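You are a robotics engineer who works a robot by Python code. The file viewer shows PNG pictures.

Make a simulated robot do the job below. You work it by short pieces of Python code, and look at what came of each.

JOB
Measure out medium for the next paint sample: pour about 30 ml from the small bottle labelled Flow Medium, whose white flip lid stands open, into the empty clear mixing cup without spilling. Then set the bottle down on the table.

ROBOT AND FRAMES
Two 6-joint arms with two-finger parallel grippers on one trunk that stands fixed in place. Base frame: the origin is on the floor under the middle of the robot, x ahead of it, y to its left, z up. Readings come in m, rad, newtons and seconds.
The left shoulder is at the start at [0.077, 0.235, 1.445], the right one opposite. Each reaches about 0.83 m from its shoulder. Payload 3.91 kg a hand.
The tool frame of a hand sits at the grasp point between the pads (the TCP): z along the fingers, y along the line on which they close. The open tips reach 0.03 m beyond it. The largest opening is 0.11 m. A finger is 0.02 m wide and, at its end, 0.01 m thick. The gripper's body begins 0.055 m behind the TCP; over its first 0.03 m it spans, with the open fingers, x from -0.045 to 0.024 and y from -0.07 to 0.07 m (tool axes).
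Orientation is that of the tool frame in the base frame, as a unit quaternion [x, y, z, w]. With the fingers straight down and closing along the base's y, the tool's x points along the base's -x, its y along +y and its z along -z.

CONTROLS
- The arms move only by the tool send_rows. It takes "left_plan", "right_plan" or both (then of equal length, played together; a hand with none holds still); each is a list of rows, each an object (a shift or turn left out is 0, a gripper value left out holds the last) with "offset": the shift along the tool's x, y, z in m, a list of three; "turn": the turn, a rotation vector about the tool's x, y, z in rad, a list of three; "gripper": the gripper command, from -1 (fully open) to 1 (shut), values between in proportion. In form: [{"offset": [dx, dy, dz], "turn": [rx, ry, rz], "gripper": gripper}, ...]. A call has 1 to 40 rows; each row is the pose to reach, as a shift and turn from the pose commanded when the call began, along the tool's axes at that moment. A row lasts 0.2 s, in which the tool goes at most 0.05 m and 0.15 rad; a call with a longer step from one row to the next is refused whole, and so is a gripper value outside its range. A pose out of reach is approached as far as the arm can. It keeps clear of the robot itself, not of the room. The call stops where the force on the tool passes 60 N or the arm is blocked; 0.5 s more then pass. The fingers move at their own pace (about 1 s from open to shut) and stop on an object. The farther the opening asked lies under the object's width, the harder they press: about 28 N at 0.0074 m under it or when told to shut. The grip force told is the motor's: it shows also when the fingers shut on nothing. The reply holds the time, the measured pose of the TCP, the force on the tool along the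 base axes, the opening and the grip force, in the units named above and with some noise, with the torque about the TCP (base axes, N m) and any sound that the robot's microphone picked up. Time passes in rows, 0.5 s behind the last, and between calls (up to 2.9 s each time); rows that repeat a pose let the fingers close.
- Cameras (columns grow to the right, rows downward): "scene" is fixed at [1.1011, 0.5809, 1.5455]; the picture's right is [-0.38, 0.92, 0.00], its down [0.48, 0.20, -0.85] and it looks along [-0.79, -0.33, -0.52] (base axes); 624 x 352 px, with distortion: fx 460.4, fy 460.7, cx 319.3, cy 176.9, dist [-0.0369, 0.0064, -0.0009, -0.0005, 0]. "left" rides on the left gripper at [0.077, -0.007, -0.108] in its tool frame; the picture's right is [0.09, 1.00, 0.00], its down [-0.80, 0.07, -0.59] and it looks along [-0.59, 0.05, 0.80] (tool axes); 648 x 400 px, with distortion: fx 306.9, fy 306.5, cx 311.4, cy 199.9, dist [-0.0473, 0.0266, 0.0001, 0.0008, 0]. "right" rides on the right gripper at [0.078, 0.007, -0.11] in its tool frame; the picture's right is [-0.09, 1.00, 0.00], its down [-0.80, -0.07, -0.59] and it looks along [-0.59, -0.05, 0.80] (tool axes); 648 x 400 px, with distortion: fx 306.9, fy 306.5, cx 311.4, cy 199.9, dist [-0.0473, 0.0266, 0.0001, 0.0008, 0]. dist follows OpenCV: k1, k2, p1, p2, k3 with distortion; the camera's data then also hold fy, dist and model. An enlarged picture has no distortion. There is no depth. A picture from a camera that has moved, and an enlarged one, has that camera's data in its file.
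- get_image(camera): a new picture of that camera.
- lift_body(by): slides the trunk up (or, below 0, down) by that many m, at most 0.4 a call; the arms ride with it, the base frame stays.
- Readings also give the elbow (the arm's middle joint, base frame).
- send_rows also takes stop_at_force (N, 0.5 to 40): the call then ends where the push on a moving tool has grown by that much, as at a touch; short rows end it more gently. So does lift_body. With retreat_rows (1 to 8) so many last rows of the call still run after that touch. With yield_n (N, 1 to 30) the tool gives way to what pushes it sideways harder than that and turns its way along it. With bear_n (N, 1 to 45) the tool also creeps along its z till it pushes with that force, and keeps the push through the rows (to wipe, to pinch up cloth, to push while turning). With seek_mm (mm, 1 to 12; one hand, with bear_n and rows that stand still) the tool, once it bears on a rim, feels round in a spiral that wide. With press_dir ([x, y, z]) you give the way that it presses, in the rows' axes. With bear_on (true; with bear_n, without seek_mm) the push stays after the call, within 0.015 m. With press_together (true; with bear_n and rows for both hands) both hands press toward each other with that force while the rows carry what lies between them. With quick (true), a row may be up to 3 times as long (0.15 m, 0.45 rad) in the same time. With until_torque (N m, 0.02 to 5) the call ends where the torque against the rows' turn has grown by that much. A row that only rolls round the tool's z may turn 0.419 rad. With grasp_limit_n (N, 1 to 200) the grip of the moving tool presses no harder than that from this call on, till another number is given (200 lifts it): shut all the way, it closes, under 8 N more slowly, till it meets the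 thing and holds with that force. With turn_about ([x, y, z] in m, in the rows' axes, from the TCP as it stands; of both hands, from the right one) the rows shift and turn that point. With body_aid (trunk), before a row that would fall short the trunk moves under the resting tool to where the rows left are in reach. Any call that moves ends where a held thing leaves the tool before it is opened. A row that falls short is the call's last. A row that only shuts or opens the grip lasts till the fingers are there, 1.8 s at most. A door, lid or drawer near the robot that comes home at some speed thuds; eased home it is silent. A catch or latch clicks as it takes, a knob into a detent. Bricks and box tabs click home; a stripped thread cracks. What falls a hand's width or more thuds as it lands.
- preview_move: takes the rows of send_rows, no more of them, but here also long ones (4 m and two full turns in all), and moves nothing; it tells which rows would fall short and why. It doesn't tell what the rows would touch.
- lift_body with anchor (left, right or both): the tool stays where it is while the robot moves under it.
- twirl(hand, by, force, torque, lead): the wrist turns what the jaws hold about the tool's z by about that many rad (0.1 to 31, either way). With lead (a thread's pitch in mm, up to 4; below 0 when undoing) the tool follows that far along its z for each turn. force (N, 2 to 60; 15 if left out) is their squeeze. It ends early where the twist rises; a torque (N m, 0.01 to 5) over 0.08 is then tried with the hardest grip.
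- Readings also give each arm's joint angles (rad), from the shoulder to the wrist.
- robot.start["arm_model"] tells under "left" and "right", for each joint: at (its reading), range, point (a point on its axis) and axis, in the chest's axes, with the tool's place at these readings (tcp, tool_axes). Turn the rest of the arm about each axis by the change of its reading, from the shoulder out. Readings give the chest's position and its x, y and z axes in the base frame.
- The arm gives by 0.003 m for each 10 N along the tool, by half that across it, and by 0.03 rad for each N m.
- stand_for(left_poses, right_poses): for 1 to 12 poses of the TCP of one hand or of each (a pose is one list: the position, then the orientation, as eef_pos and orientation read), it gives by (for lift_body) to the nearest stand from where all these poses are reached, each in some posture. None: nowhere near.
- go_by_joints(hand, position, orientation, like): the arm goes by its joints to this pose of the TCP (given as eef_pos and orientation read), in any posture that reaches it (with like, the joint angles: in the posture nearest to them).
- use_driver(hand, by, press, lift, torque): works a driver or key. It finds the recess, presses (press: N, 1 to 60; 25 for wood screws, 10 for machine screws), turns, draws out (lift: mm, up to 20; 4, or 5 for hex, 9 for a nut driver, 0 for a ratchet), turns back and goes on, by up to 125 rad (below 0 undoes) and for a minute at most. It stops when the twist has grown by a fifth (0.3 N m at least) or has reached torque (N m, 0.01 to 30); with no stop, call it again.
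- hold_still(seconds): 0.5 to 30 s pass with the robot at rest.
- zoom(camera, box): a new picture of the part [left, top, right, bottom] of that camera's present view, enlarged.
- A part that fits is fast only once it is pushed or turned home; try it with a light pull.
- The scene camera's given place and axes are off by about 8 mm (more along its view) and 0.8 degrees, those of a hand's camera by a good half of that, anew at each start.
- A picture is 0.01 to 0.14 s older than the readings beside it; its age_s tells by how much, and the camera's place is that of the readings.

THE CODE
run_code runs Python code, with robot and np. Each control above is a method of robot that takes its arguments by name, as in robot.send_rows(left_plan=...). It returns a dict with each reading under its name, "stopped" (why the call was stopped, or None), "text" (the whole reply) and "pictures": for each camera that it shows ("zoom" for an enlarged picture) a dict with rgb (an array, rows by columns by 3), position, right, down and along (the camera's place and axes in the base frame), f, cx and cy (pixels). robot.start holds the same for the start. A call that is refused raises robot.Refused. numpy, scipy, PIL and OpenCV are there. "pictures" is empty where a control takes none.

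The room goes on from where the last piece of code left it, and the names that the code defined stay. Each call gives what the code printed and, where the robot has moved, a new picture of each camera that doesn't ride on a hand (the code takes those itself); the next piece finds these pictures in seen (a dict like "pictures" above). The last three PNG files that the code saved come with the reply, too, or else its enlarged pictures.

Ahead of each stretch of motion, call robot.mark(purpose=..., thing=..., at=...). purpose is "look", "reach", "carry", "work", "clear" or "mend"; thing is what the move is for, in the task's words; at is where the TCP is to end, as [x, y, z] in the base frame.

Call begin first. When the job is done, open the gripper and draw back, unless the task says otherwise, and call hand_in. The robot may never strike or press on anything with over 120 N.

Request:
begin()

```text
The code runs in /workdir/runs/start0.
t: 0.0
left_eef_pos: [0.339, 0.4631, 1.1806]
left_orientation: [0.0, 1.0, -0.001, 0.0]
left_force: [-0.3, 0.5, 0.2]
left_moment: [-0.02, 0.02, -0.02]
left_grip_width: 0.1097
left_gripper_force: 0.0
left_joint angles: [-0.185, 1.447, 0.0, 2.124, 1.372, -1.48, 0.504]
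left_elbow: [0.0731, 0.5829, 1.4002]
right_eef_pos: [0.5939, 0.0846, 1.2199]
right_orientation: [0.0, 1.0, -0.002, 0.0]
right_force: [0.1, -0.4, 0.1]
right_moment: [-0.02, 0.04, 0.02]
right_grip_width: 0.1097
right_gripper_force: 0.2
right_joint angles: [1.119, -0.382, 0.0, 0.958, -0.056, -2.014, 0.538]
right_elbow: [0.3592, -0.0612, 1.3024]
trunk travel left (down, up): [-0.94, 0.0]
chest position: [0.0046, 0.0034, 1.4478]
chest axes: [[1.0, 0.0, -0.0033], [0.0, 1.0, -0.0026], [0.0033, 0.0026, 1.0]]
at 0 s; pictures: scene
```

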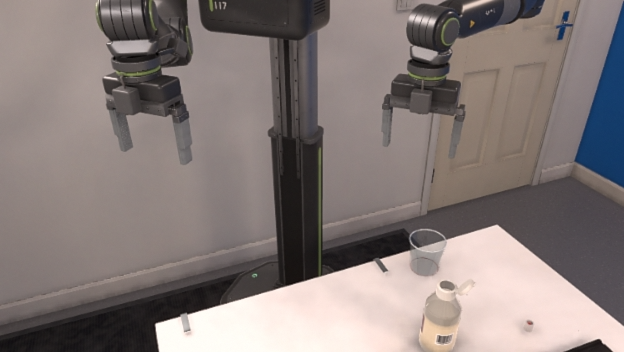

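```python
from PIL import Image
import json
print({k:v for k,v in robot.start.items() if k not in('pictures','text')})
P={}
for c in ['scene','left','right']:
    r=robot.get_image(camera=c)
    p=r['pictures'][c]; P[c]=p
    print(c,{k:v for k,v in p.items() if k!='rgb'})
    Image.fromarray(p['rgb']).resize((p['rgb'].shape[1]*2,p['rgb'].shape[0]*2),Image.LANCZOS).save(c+'.png')
```

```text
{'stopped': None, 't': 0.0, 'left_eef_pos': [0.339, 0.4631, 1.1806], 'left_orientation': [0.0, 1.0, -0.001, 0.0], 'left_force': [-0.3, 0.5, 0.2], 'left_moment': [-0.02, 0.02, -0.02], 'left_grip_width': 0.1097, 'left_gripper_force': 0.0, 'left_joint angles': [-0.185, 1.447, 0.0, 2.124, 1.372, -1.48, 0.504], 'left_elbow': [0.0731, 0.5829, 1.4002], 'right_eef_pos': [0.5939, 0.0846, 1.2199], 'right_orientation': [0.0, 1.0, -0.002, 0.0], 'right_force': [0.1, -0.4, 0.1], 'right_moment': [-0.02, 0.04, 0.02], 'right_grip_width': 0.1097, 'right_gripper_force': 0.2, 'right_joint angles': [1.119, -0.382, 0.0, 0.958, -0.056, -2.014, 0.538], 'right_elbow': [0.3592, -0.0612, 1.3024], 'trunk travel left (down, up)': [-0.94, 0.0], 'chest position': [0.0046, 0.0034, 1.4478], 'chest axes': [[1.0, 0.0, -0.0033], [0.0, 1.0, -0.0026], [0.0033, 0.0026, 1.0]], 'arm_model': {'left': {'at': [-0.18466, 1.44618, 0.0, 2.12389, 1.37253, -1.48039, 0.50423], 'range': [[-1.15192, 2.96706], [-0.40143, 2.56563], [0.0, 0.0], [0.03491, 2.51327], [-2.86234, 2.86234], [-2.00713, 2.00713], [-3.00197, 3.00197]], 'point': [[0.0752, 0.1612, -0.0022], [0.0721, 0.2311, -0.0017], [0.065, 0.3352, -0.0139], [0.0683, 0.5789, -0.0458], [0.1585, 0.5516, -0.0577], [0.3304, 0.4566, -0.075], [0.3307, 0.4568, -0.13]], 'axis': [[0.0008, -0.9683, -0.25], [0.9836, 0.0459, -0.1745], [0.0, 0.0, 0.0], [-0.1676, -0.1256, -0.9778], [-0.872, 0.4816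, 0.0876], [-0.4839, -0.8751, -0.006], [-0.0053, -0.0039, 1.0]], 'slides': [False, False, False, False, False, False, False], 'tcp': [0.3314, 0.4573, -0.265], 'tool_axes': [[-1.0, 0.0009, -0.0053], [0.0008, 1.0, 0.0039], [0.0053, 0.0039, -1.0]]}, 'right': {'at': [1.11823, -0.3824, 0.0, 0.95731, -0.05603, -2.01446, 0.53774], 'range': [[-1.15192, 2.96706], [-0.40143, 2.56563], [0.0, 0.0], [0.03491, 2.51327], [-2.86234, 2.86234], [-2.00713, 2.00713], [-3.00197, 3.00197]], 'point': [[0.0752, -0.1688, -0.003], [0.0908, -0.2364, 0.0063], [0.1671, -0.1853, -0.0446], [0.3539, -0.0617, -0.1458], [0.4326, -0.0135, -0.1233], [0.5852, 0.0772, -0.0375], [0.5855, 0.0775, -0.0925]], 'axis': [[-0.0008, -0.9696, 0.2448], [-0.4344, -0.2202, -0.8734], [0.0, 0.0, 0.0], [0.5317, -0.8453, -0.0513], [0.7737, 0.4603, 0.4353], [0.5117, -0.8592, -0.001], [0.0053, 0.0043, -1.0]], 'slides': [False, False, False, False, False, False, False], 'tcp': [0.5862, 0.0781, -0.2275], 'tool_axes': [[-1.0, 0.0006, -0.0053], [0.0006, 1.0, 0.0043], [0.0053, 0.0043, -1.0]]}}}
scene {'position': array([1.1011, 0.5809, 1.5455]), 'right': array([-0.3828,  0.9238,  0.    ]), 'down': array([ 0.4796,  0.1987, -0.8547]), 'along': array([-0.7896, -0.3272, -0.5191]), 'f': 460.4, 'cx': 319.3, 'cy': 176.9, 'fy': 460.7, 'dist': array([-0.0369,  0.0064, -0.0009, -0.0005,  0.    ]), 'model': 'radial', 'age_s': 0.07}
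left {'position': array([0.2629, 0.4573, 1.2902]), 'right': array([-0.0878,  0.9961, -0.0023]), 'down': array([0.8009, 0.072 , 0.5944]), 'along': array([ 0.5923,  0.0503, -0.8041]), 'f': 306.9, 'cx': 311.4, 'cy': 199.9, 'fy': 306.5, 'dist': array([-0.0473,  0.0266,  0.0001,  0.0008,  0.    ]), 'model': 'radial', 'age_s': 0.043}
right {'position': array([0.5149, 0.0918, 1.3271]), 'right': array([ 8.810e-02,  9.961e-01, -7.000e-04]), 'down': array([ 0.8016, -0.0705,  0.5936]), 'along': array([ 0.5913, -0.0528, -0.8047]), 'f': 306.9, 'cx': 311.4, 'cy': 199.9, 'fy': 306.5, 'dist': array([-0.0473,  0.0266,  0.0001,  0.0008,  0.    ]), 'model': 'radial', 'age_s': 0.031}
at 0 s; pictures: scene.png, left.png, right.png
```

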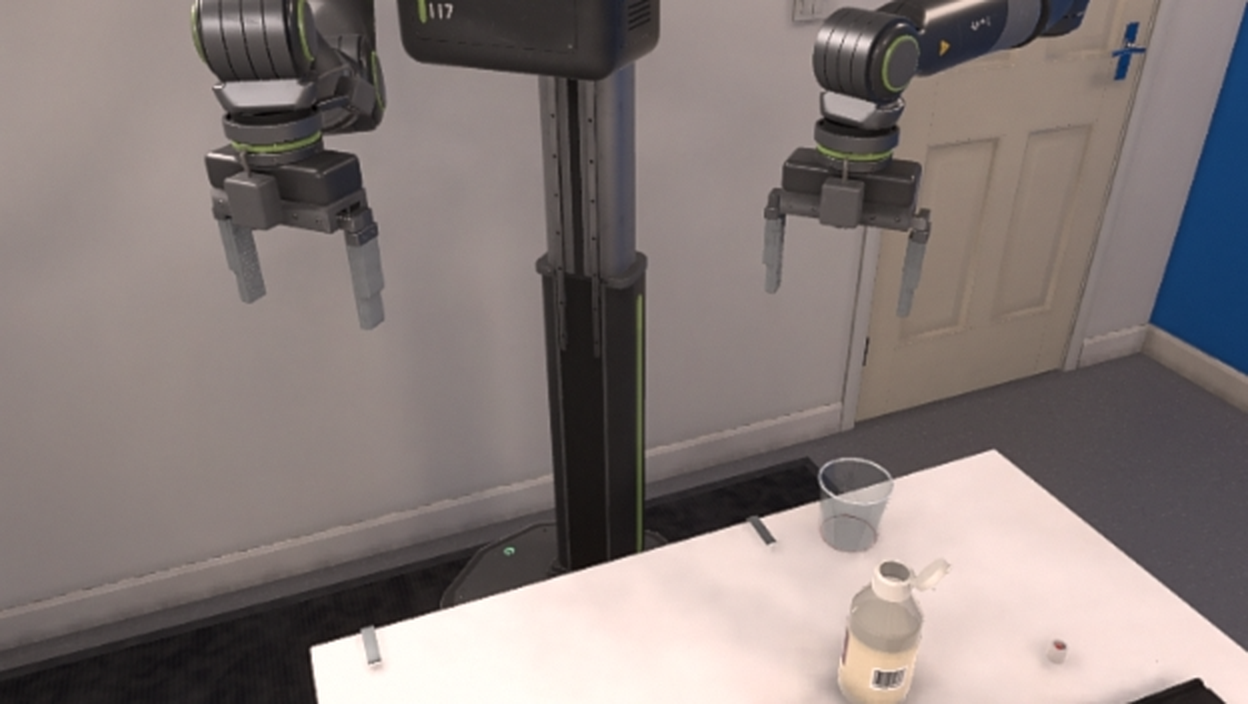

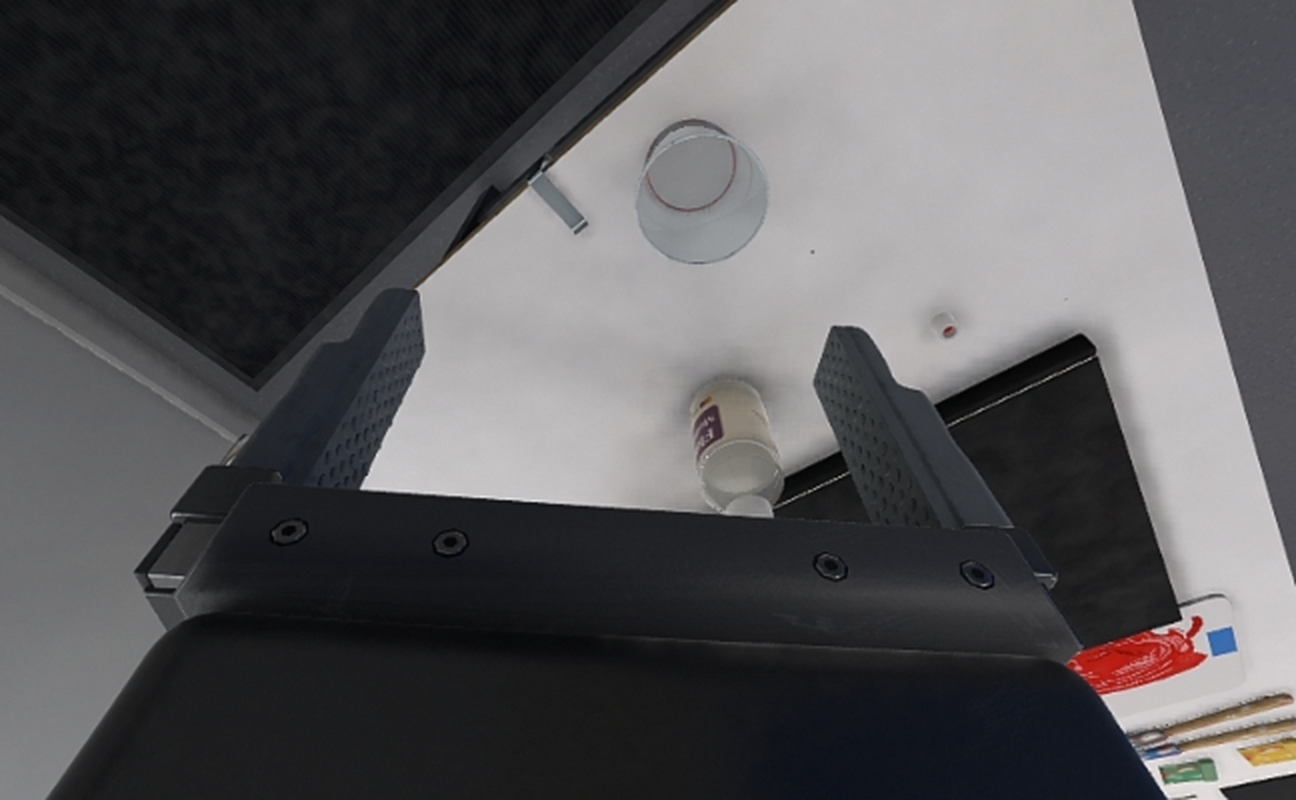

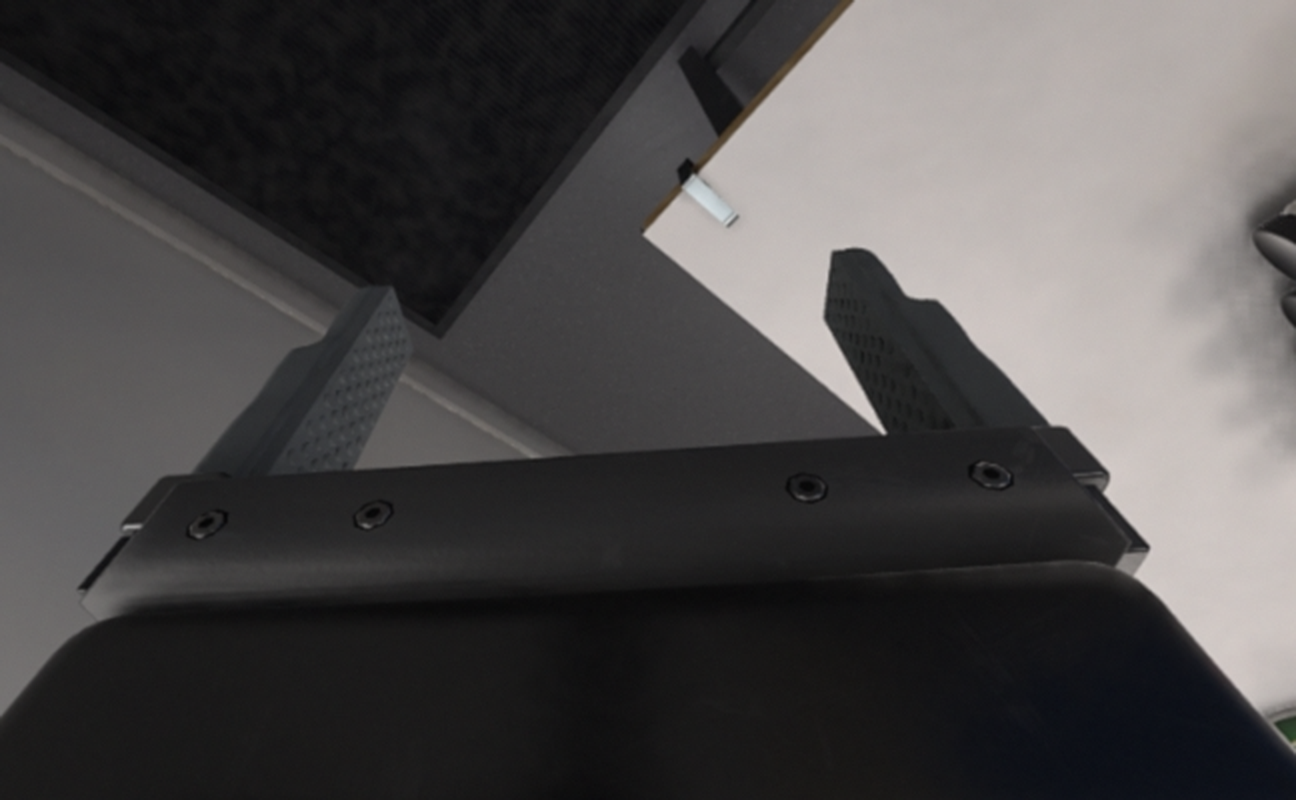

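```python
Z={}
def zoom(cam,box,name):
    r=robot.zoom(camera=cam,box=box); p=r['pictures']['zoom']; Z[name]=p
    print(name,p['rgb'].shape,{k:v for k,v in p.items() if k!='rgb'})
    Image.fromarray(p['rgb']).save(name+'.png'); return p
zoom('scene',[400,262,490,352],'s_b')
zoom('scene',[390,215,465,290],'s_c')
zoom('left',[320,175,415,270],'l_b')
```

```text
s_b (350, 624, 3) {'position': array([1.1011, 0.5809, 1.5455]), 'right': array([-0.3828,  0.9238,  0.    ]), 'down': array([ 0.4796,  0.1987, -0.8547]), 'along': array([-0.7896, -0.3272, -0.5191]), 'f': 1755.8, 'cx': -171.7, 'cy': -325.4, 'age_s': 0.07}
s_c (350, 624, 3) {'position': array([1.1011, 0.5809, 1.5455]), 'right': array([-0.3828,  0.9238,  0.    ]), 'down': array([ 0.4796,  0.1987, -0.8547]), 'along': array([-0.7896, -0.3272, -0.5191]), 'f': 2128.7, 'cx': -191.0, 'cy': -176.4, 'age_s': 0.07}
l_b (398, 648, 3) {'position': array([0.2629, 0.4573, 1.2902]), 'right': array([-0.0878,  0.9961, -0.0023]), 'down': array([0.8009, 0.072 , 0.5944]), 'along': array([ 0.5923,  0.0503, -0.8041]), 'f': 1274.9, 'cx': 89.4, 'cy': 104.1, 'age_s': 0.043}
at 0 s; pictures: s_b.png, s_c.png, l_b.png
```

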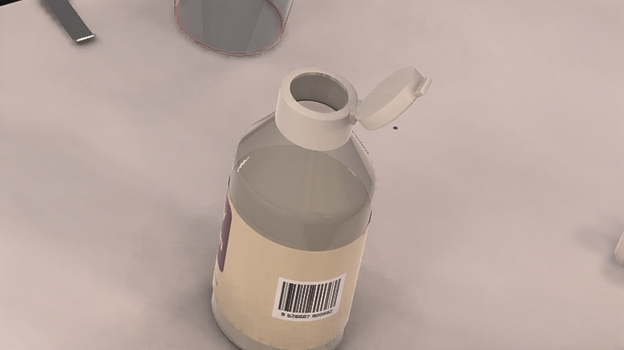

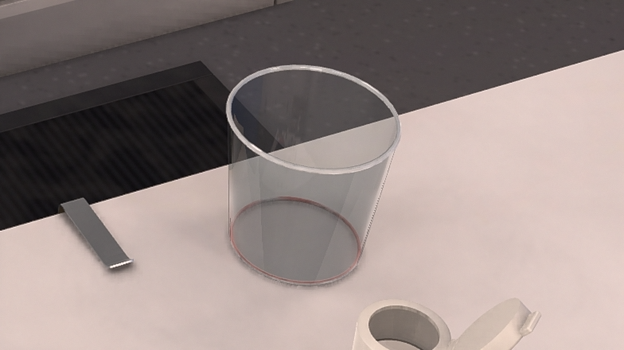

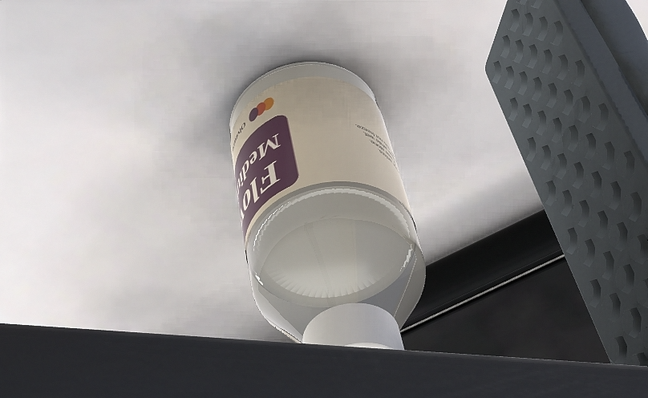

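```python
def zoom(cam,box,name,up=2):
    r=robot.zoom(camera=cam,box=box); p=r['pictures']['zoom']; Z[name]=p
    print(name,p['rgb'].shape,{k:v for k,v in p.items() if k in('f','cx','cy')})
    Image.fromarray(p['rgb']).resize((p['rgb'].shape[1]*up,p['rgb'].shape[0]*up),Image.BICUBIC).save(name+'.png'); return p
zoom('left',[305,55,400,137],'l_c')
zoom('scene',[400,225,455,280],'s_c2')
zoom('scene',[425,272,480,305],'s_top')
```

```text
l_c (398, 648, 3) {'f': 1458.0, 'cx': 126.5, 'cy': 697.5}
s_c2 (350, 624, 3) {'f': 2906.9, 'cx': -374.3, 'cy': -304.3}
s_top (350, 624, 3) {'f': 4787.0, 'cx': -1082.4, 'cy': -992.4}
at 0 s; pictures: l_c.png, s_c2.png, s_top.png
```

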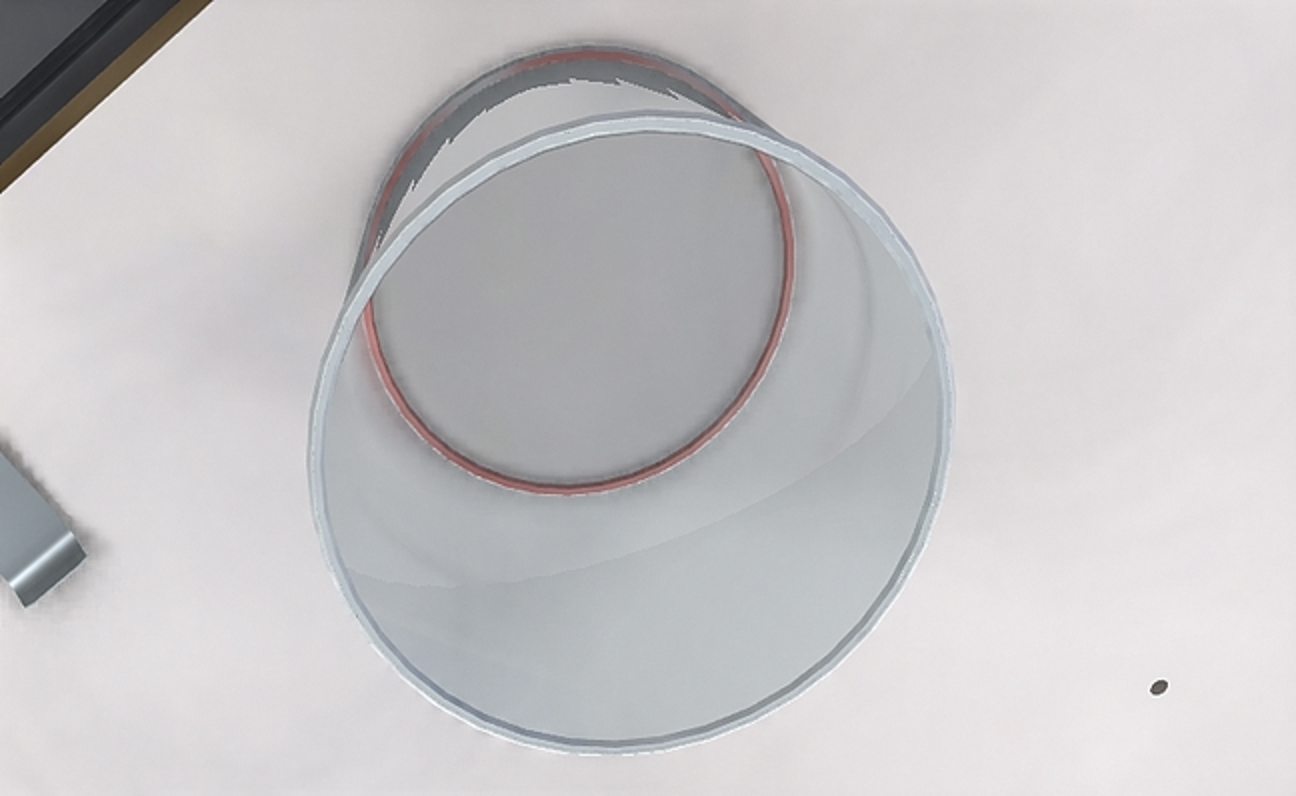

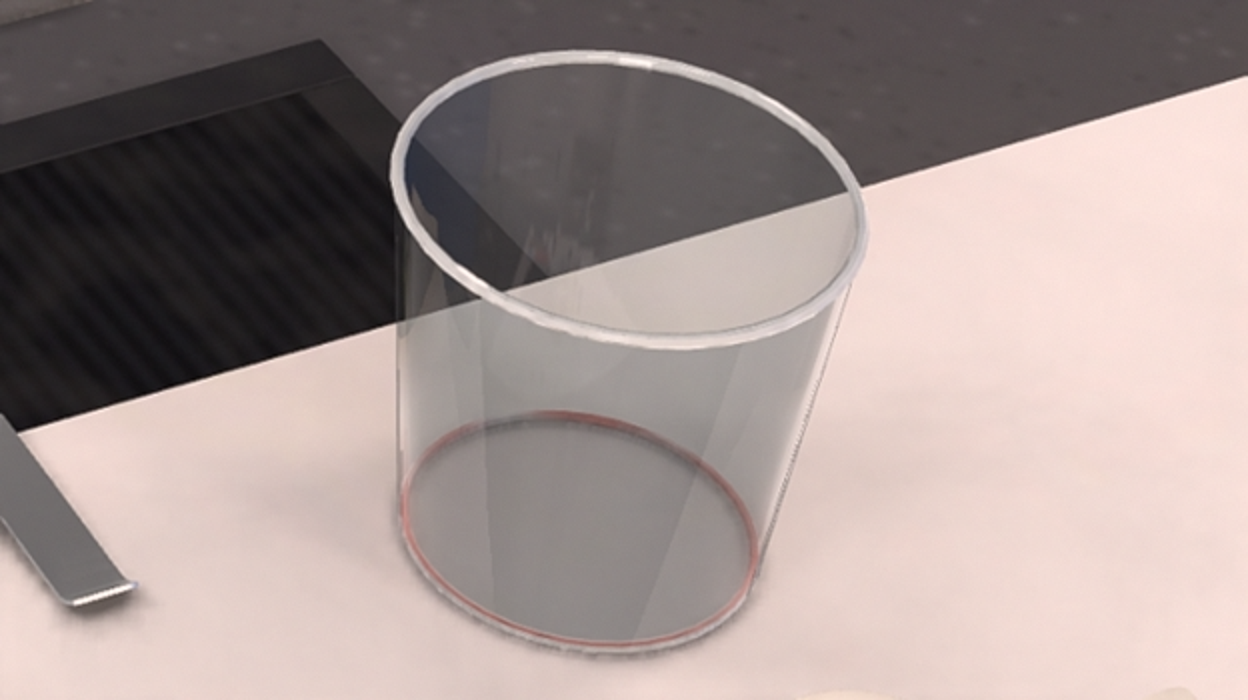

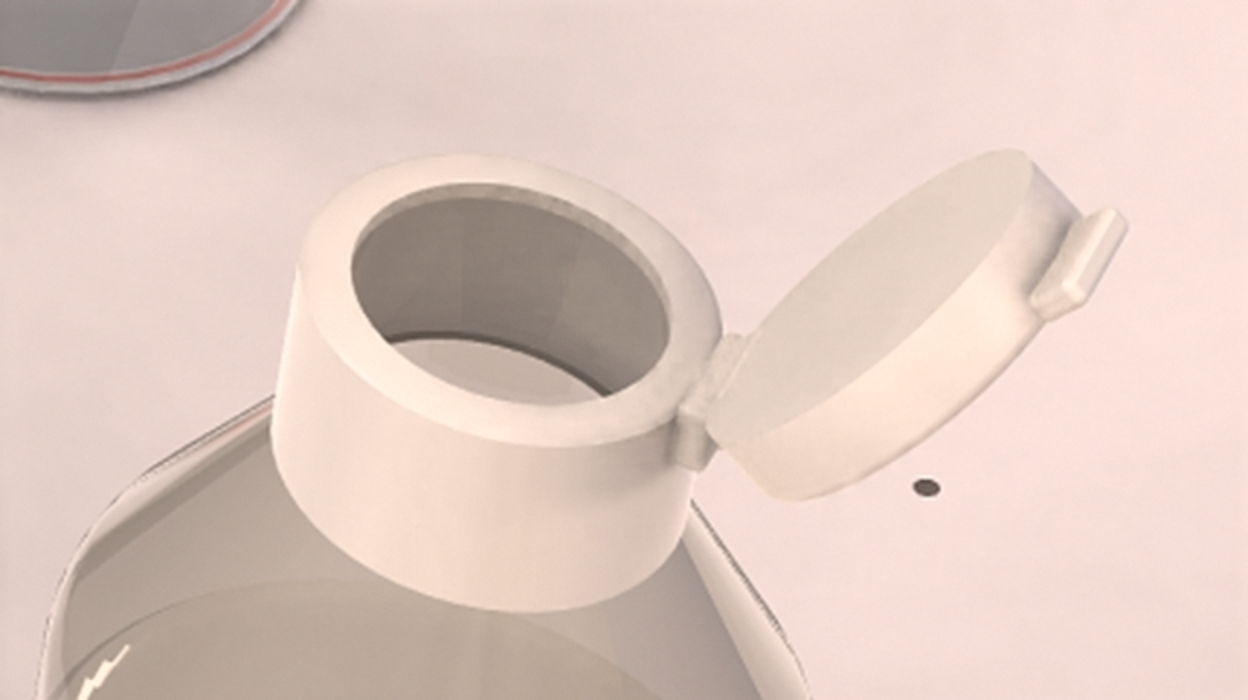

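```python
import cv2
from scipy.optimize import least_squares
from scipy.spatial.transform import Rotation as Rot
def ray(p,u,v):
    if 'dist' in p:
        K=np.array([[p['f'],0,p['cx']],[0,p.get('fy',p['f']),p['cy']],[0,0,1]])
        x,y=cv2.undistortPoints(np.array([[[u,v]]],float),K,np.array(p['dist']))[0,0]
    else: x,y=(u-p['cx'])/p['f'],(v-p['cy'])/p['f']
    d=x*np.array(p['right'])+y*np.array(p['down'])+np.array(p['along'])
    return np.array(p['position'],float),d/np.linalg.norm(d)
def proj(p,X):
    X=np.atleast_2d(X)-p['position']
    c=np.stack([X@p['right'],X@p['down'],X@p['along']],1)
    if 'dist' in p:
        K=np.array([[p['f'],0,p['cx']],[0,p.get('fy',p['f']),p['cy']],[0,0,1]])
        return cv2.projectPoints(c,np.zeros(3),np.zeros(3),K,np.array(p['dist']))[0][:,0]
    return np.stack([p['cx']+p['f']*c[:,0]/c[:,2],p['cy']+p['f']*c[:,1]/c[:,2]],1)
def tri(rs):
    A=np.zeros((3,3));b=np.zeros(3)
    for o,d in rs:
        M=np.eye(3)-np.outer(d,d);A+=M;b+=M@o
    X=np.linalg.solve(A,b)
    return X,[np.linalg.norm(np.cross(X-o,d)) for o,d in rs]
def onz(r,z):
    o,d=r;return o+d*(z-o[2])/d[2]
def r2(n,u,v): return ray(Z[n],(u-.5)/2,(v-.5)/2)
Z.update(P)
np.set_printoptions(precision=4,suppress=True)
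print('speck',tri([r2('l_c',1159,687),r2('s_top',926,488)]))
print('clip',tri([r2('l_c',25,606),r2('s_c2',72,606)]))
print('clip',tri([r2('l_c',87,555),r2('s_c2',135,588)]))
print('smallcap',tri([r2('left',949,329),r2('scene',1059,645)]))
print('corner',tri([r2('right',643,232),r2('scene',311,648)]))
print('clip2',tri([r2('right',733,221),r2('scene',375,666)]))
def fitcirc(obs,x0):
    def f(x):
        res=[]
        for n,pts in obs.items():
            for u,v in pts:
                X=onz(r2(n,u,v),x[2]); res.append(np.hypot(X[0]-x[0],X[1]-x[1])-x[3])
        return np.array(res)
    s=least_squares(f,x0);return s.x,np.abs(s.fun).max()
rim={'l_c':[(660,120),(800,160),(900,255),(946,400),(912,545),(800,680),(620,746),(450,702),(340,575),(316,450),(360,305),(490,170)],
     's_c2':[(590,58),(730,88),(830,160),(860,230),(810,312),(670,342),(520,310),(430,245),(398,170),(430,105),(500,68)]}
ring={'l_c':[(590,54),(760,155),(790,260),(752,385),(660,468),(570,490),(470,465),(395,395),(368,320),(425,135)],
     's_c2':[(560,414),(640,432),(720,483),(755,550),(720,618),(620,644),(520,630),(440,578),(405,510),(450,433)]}
print(fitcirc(rim,[.4,.5,.9,.04]),fitcirc(ring,[.4,.5,.9,.04]))
for n in rim:
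  for z in (.93,.95,.97):
    pts=np.array([onz(r2(n,*q),z) for q in rim[n]])[:,:2]
    s=least_squares(lambda x:np.hypot(*(pts-x[:2]).T)-x[2],[*pts.mean(0),.04]);print(n,z,s.x,np.abs(s.fun).max())
```

```text
speck (array([0.4145, 0.5989, 0.9013]), [np.float64(0.0014350696777804446), np.float64(0.001435069677780497)])
clip (array([0.4164, 0.4381, 0.903 ]), [np.float64(0.0002790304187886437), np.float64(0.00027903041878863966)])
clip (array([0.4085, 0.4462, 0.9029]), [np.float64(0.0002726189504453662), np.float64(0.00027261895044541017)])
smallcap (array([0.4562, 0.7077, 0.915 ]), [np.float64(0.0029802524407993775), np.float64(0.002980252440799599)])
corner (array([0.6866, 0.0892, 0.8861]), [np.float64(0.002579456375641251), np.float64(0.002579456375641334)])
clip2 (array([0.6824, 0.1561, 0.8887]), [np.float64(0.0018742749070907578), np.float64(0.0018742749070907558)])
(array([0.3664, 0.5074, 0.9702, 0.0346]), np.float64(0.0009268776158752393)) (array([0.3669, 0.5078, 0.9025, 0.0273]), np.float64(0.0008929569729118521))
l_c 0.93 [0.3794 0.5135 0.0386] 0.0003877023255938819
l_c 0.95 [0.373  0.5103 0.0365] 0.0003661752670669552
l_c 0.97 [0.3665 0.5072 0.0343] 0.0003446482085350394
s_c2 0.93 [0.3151 0.5025 0.0373] 0.00046295270789847853
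s_c2 0.95 [0.3406 0.5051 0.0361] 0.0004479095650756701
s_c2 0.97 [0.3662 0.5076 0.0349] 0.00043286642232131384
at 0 s; pictures: none, as the robot has not moved
```

```python
zoom('scene',[400,275,490,352],'s_b')
zoom('left',[330,182,405,262],'l_b')
zoom('scene',[410,290,480,330],'s_b2')
```

```text
s_b (350, 624, 3) {'f': 2047.2, 'cx': -252.2, 'cy': -437.5}
l_b (398, 648, 3) {'f': 1516.7, 'cx': 45.6, 'cy': 88.8}
s_b2 (350, 624, 3) {'f': 3935.3, 'cx': -770.9, 'cy': -970.5}
at 0 s; pictures: s_b.png, l_b.png, s_b2.png
```

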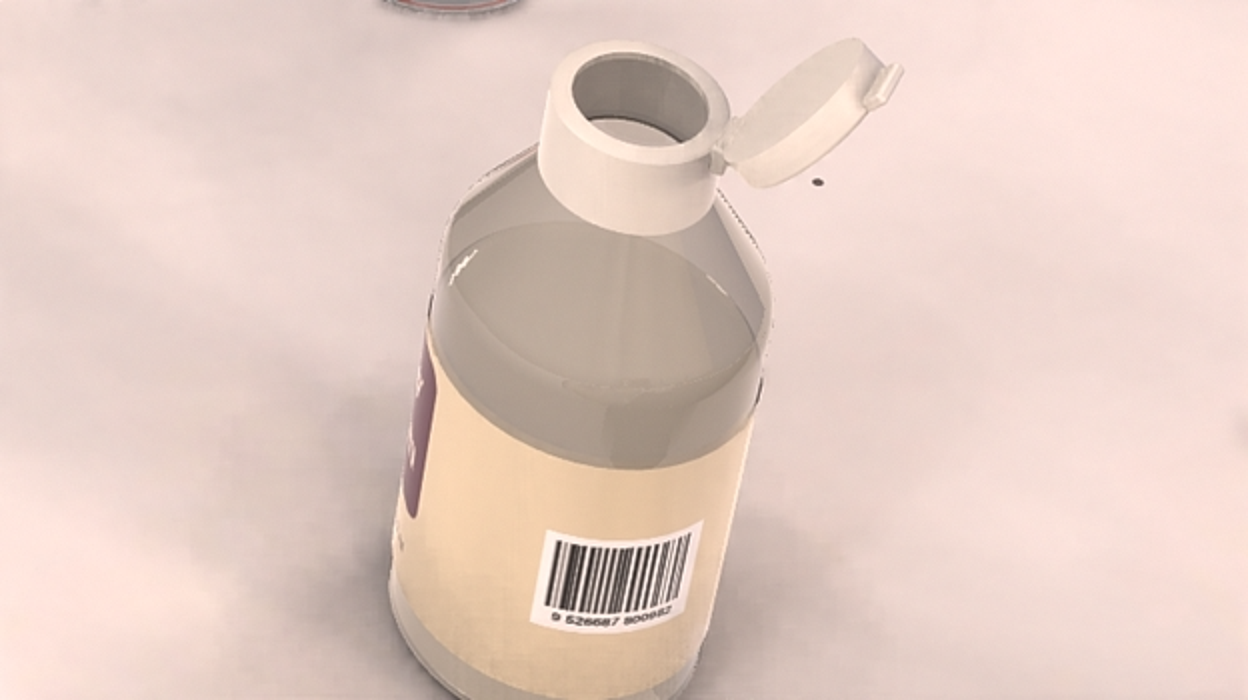

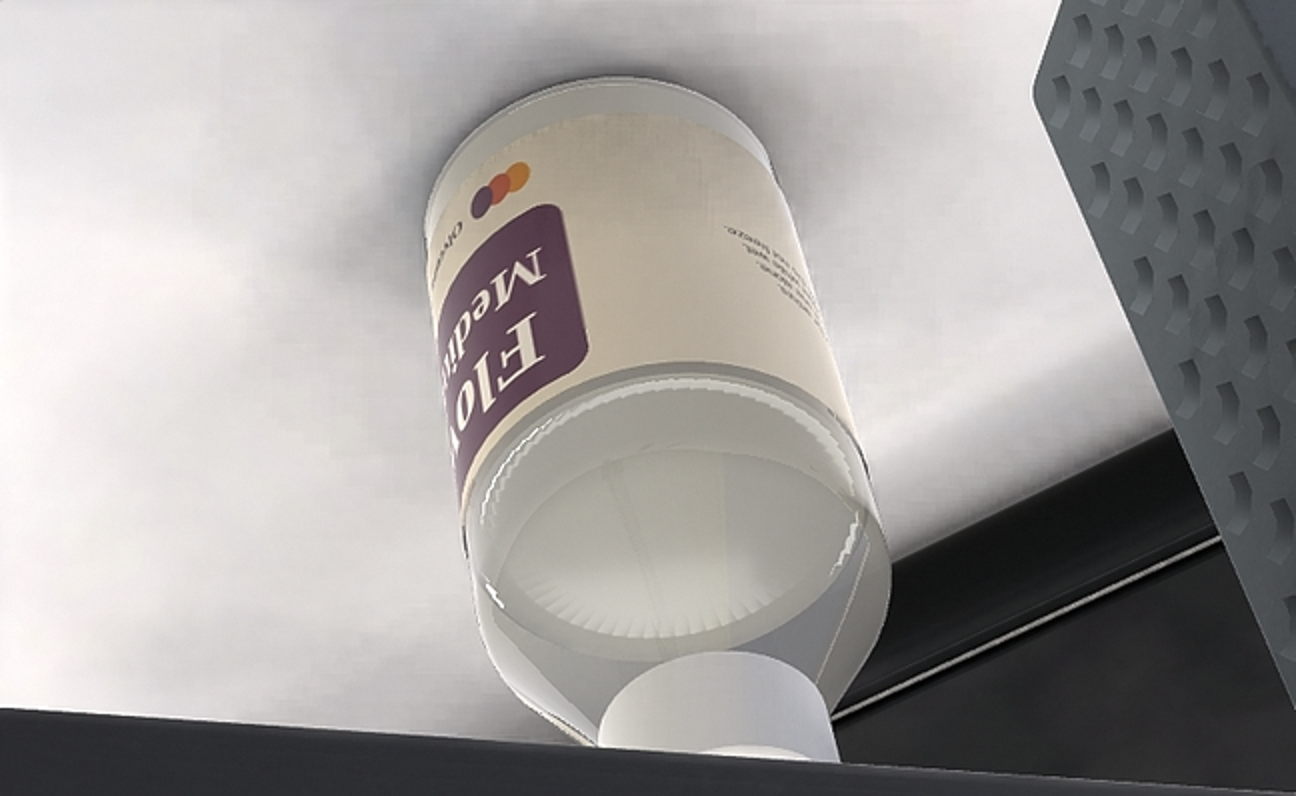

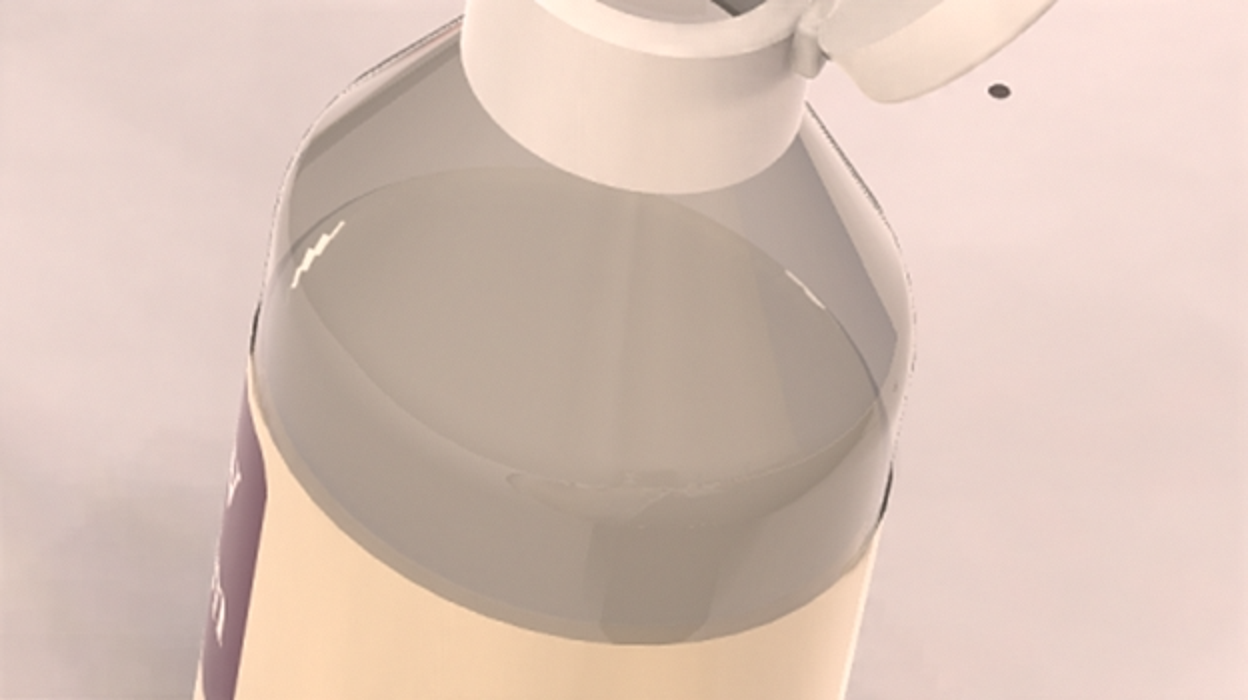

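```python
sil={'s_b':[(428,320),(410,445),(390,575),(756,405),(730,530),(703,655)],'l_b':[(424,235),(442,375),(461,515),(779,180),(817,305),(855,428)]}
def f(x):
    res=[]
    for n,pts in sil.items():
        for q in pts:
            o,d=r2(n,*q); d2=d[:2]/np.linalg.norm(d[:2]); w=x[:2]-o[:2]
            res.append(abs(d2[0]*w[1]-d2[1]*w[0])-x[2])
    return res
s=least_squares(f,[.56,.55,.028]);print(s.x,s.fun)
B=s.x[:2];Rb=s.x[2]
def circ_axis(n,pts,c=B,R=None,z0=1.):
    def f(x):
        return [np.hypot(*(onz(r2(n,*q),x[0])[:2]-c))-(x[1] if R is None else R) for q in pts]
    s=least_squares(f,[z0,.02]);return s.x,np.abs(s.fun).max()
print('label top s',circ_axis('s_b',[(435,355),(480,412),(560,456),(640,469),(710,453),(745,425)],R=Rb,z0=.97))
print('label top l',circ_axis('l_b',[(475,475),(540,403),(620,368),(700,361),(780,378),(835,410)],R=Rb,z0=.97))
print('label bot s',circ_axis('s_b',[(400,590),(440,650),(520,695),(640,694),(680,674)],R=Rb,z0=.91))
print('label bot l',circ_axis('l_b',[(450,185),(520,132),(610,112),(700,124),(760,160)],R=Rb,z0=.91))
print('bot l',circ_axis('l_b',[(450,155),(520,97),(615,75),(700,92),(755,137)],R=Rb-.001,z0=.9))
print('bot s',circ_axis('s_b',[(395,628),(420,667),(455,695)],R=Rb-.001,z0=.9))
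print('cap top outer',circ_axis('s_top',[(303,255),(360,178),(470,154),(600,180),(690,255),(720,335),(650,428),(550,446),(420,415),(330,340)]))
print('cap top inner',circ_axis('s_top',[(352,265),(395,200),(480,182),(580,203),(645,260),(668,330),(630,388),(550,407),(450,385),(380,335)]))
print('cap bot s',circ_axis('s_top',[(273,450),(320,530),(420,594),(530,611),(630,587),(680,540)]))
print('cap bot l',circ_axis('l_b',[(602,730),(640,677),(720,651),(790,667),(825,705)]))
print('liq far s',circ_axis('s_b2',[(285,255),(370,190),(520,166),(760,250),(850,340),(885,420)],z0=.975))
print('liq near s',circ_axis('s_b2',[(275,420),(350,515),(500,600),(600,620),(750,610)],R=Rb-.001,z0=.975))
print('liq l',circ_axis('l_b',[(480,490),(545,415),(620,380),(700,373),(780,391),(835,428),(530,620),(620,660),(800,622),(850,565)],z0=.975))
print('shoulder s',circ_axis('s_b2',[(292,220),(305,300),(400,420),(510,472),(640,488),(780,465),(870,410),(895,340)],z0=.99))
```

```text
[0.5561 0.5663 0.0289] [ 0.     -0.0005 -0.0008 -0.0006 -0.0001  0.0002  0.0002  0.0005  0.0006
  0.0001  0.0001  0.0002]
label top s (array([0.9844, 0.02  ]), np.float64(0.0006336529698821348))
label top l (array([0.9638, 0.02  ]), np.float64(0.00034112502747964124))
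label bot s (array([0.9226, 0.02  ]), np.float64(0.0004397047674556502))
label bot l (array([0.9026, 0.02  ]), np.float64(0.0012284124923384078))
bot l (array([0.8918, 0.02  ]), np.float64(0.0003480561398866919))
bot s (array([0.9122, 0.02  ]), np.float64(0.0005969675074363294))
cap top outer (array([1.042 , 0.0148]), np.float64(0.0006441215849775951))
cap top inner (array([1.0424, 0.0113]), np.float64(0.0008123342112878618))
cap bot s (array([0.9597, 0.0597]), np.float64(0.008092447156037866))
cap bot l (array([1.0067, 0.015 ]), np.float64(0.000203203007601762))
liq far s (array([0.9836, 0.0286]), np.float64(0.00035464308537457717))
liq near s (array([0.9853, 0.02  ]), np.float64(0.0008628574845817027))
liq l (array([0.9661, 0.0284]), np.float64(0.0015007883934532347))
shoulder s (array([1.0004, 0.0267]), np.float64(0.0014267200834805135))
at 0 s; pictures: none, as the robot has not moved
```

```python
zoom('scene',[372,110,472,166],'s_lf')
zoom('scene',[100,112,200,168],'s_rf')
zoom('left',[170,130,450,230],'l_f')
def Rq(q): return Rot.from_quat(q).as_matrix()
for n,h in(('s_lf','left'),('s_rf','right'),('l_f','left')):
    p=np.array(robot.start[h+'_eef_pos']);R=Rq(robot.start[h+'_orientation'])
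    im=cv2.imread(n+'.png')
    for sy in(-1,1):
        pts=np.array([[x,sy*y,.03] for x,y in((-.01,.055),(.01,.055),(.01,.065),(-.01,.065))])
        uv=proj(Z[n],p+pts@R.T)*2+.5
        print(n,np.c_[pts,uv])
        for q in uv: cv2.circle(im,tuple(np.round(q).astype(int)),2,(0,0,255),-1)
    cv2.imwrite(n+'.png',im)
```

```text
s_lf (350, 624, 3) {'f': 2850.3, 'cx': -326.3, 'cy': 416.5}
s_rf (350, 624, 3) {'f': 2831.4, 'cx': 1359.2, 'cy': 403.0}
l_f (398, 648, 3) {'f': 702.5, 'cx': 327.6, 'cy': 245.1}
s_lf [[ -0.01    -0.055    0.03   202.4096 449.4352]
 [  0.01    -0.055    0.03   237.0185 393.6294]
 [  0.01    -0.065    0.03   173.476  382.2047]
 [ -0.01    -0.065    0.03   137.8298 437.5884]]
s_lf [[  -0.01      0.055     0.03    946.7151  585.9741]
 [   0.01      0.055     0.03    968.7384  525.1898]
 [   0.01      0.065     0.03   1038.3876  537.7124]
 [  -0.01      0.065     0.03   1017.6239  598.982 ]]
s_rf [[ -0.01    -0.055    0.03   333.5947 475.4664]
 [  0.01    -0.055    0.03   438.3728 411.984 ]
 [  0.01    -0.065    0.03   380.5543 398.8966]
 [ -0.01    -0.065    0.03   275.0237 461.836 ]]
s_rf [[  -0.01      0.055     0.03   1012.7029  633.506 ]
 [   0.01      0.055     0.03   1108.0206  563.5612]
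 [   0.01      0.065     0.03   1172.1323  578.0731]
 [  -0.01      0.065     0.03   1077.7925  648.6534]]
l_f [[ -0.01    -0.055    0.03   163.3603 337.6636]
 [  0.01    -0.055    0.03   140.7512 174.2758]
 [  0.01    -0.065    0.03    44.5893 166.4606]
 [ -0.01    -0.065    0.03    74.384  330.9559]]
l_f [[  -0.01      0.055     0.03   1105.4604  408.6862]
 [   0.01      0.055     0.03   1155.8984  256.7789]
 [   0.01      0.065     0.03   1244.4774  263.9779]
 [  -0.01      0.065     0.03   1187.9097  414.9019]]
at 0 s; pictures: s_lf.png, s_rf.png, l_f.png
```

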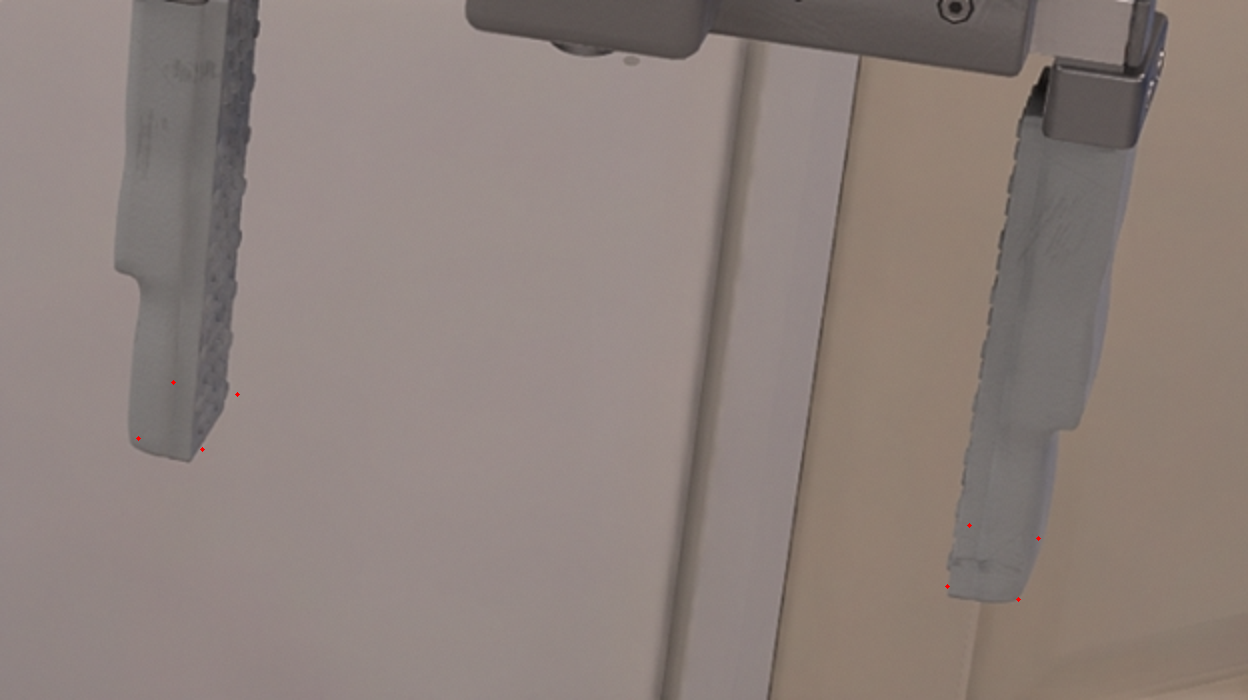

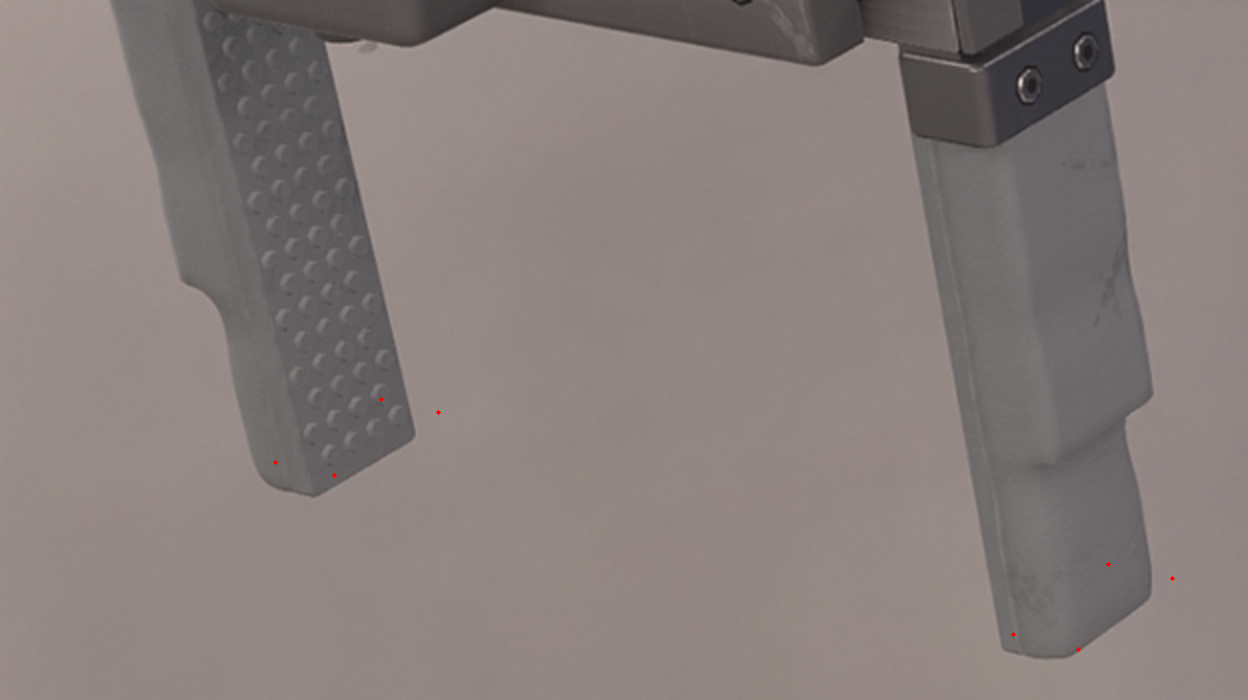

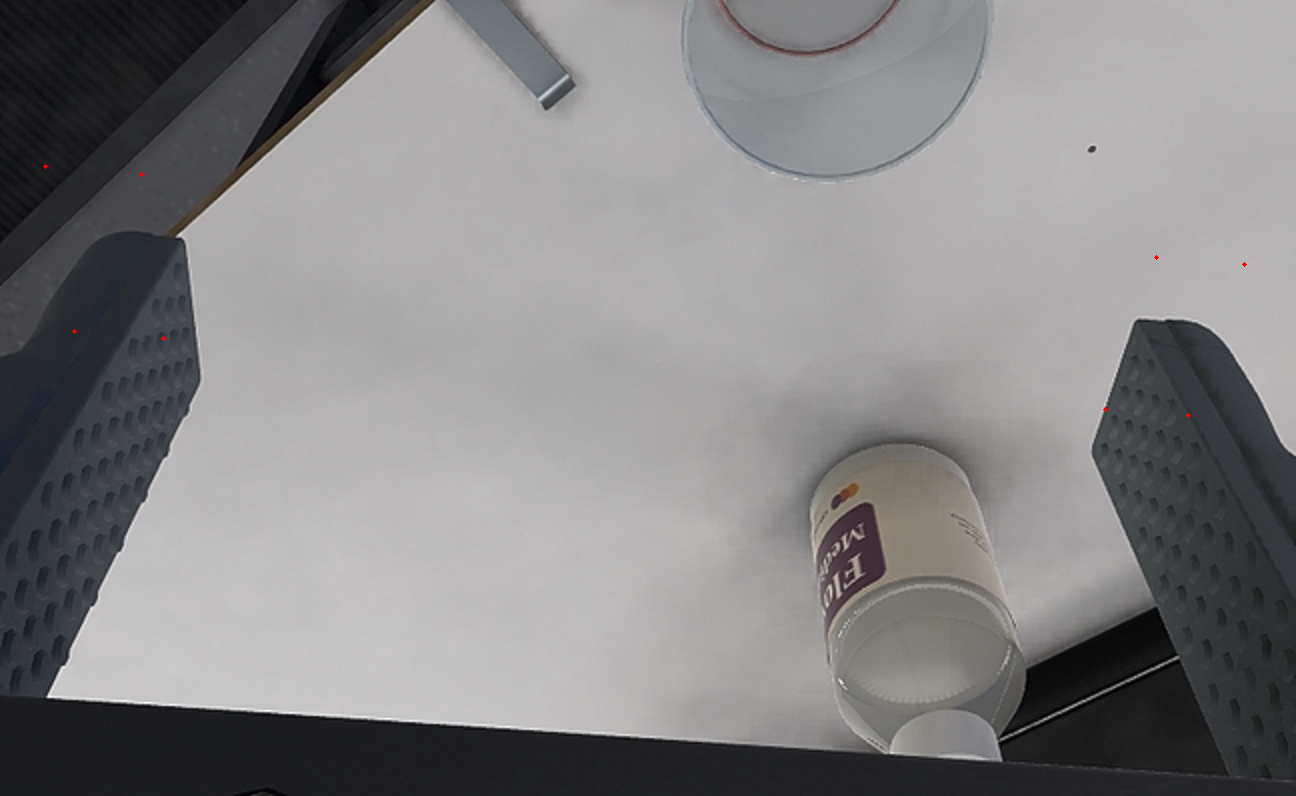

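```python
zoom('right',[170,70,450,200],'r_f')
zoom('scene',[145,300,225,345],'s_corner')
zoom('left',[440,135,580,215],'l_sc')
```

```text
r_f (398, 648, 3) {'f': 699.8, 'cx': 327.7, 'cy': 349.4}
s_corner (350, 624, 3) {'f': 3486.1, 'cx': 1336.8, 'cy': -935.9}
l_sc (398, 648, 3) {'f': 1378.4, 'cx': -581.5, 'cy': 313.1}
at 0 s; pictures: r_f.png, s_corner.png, l_sc.png
```

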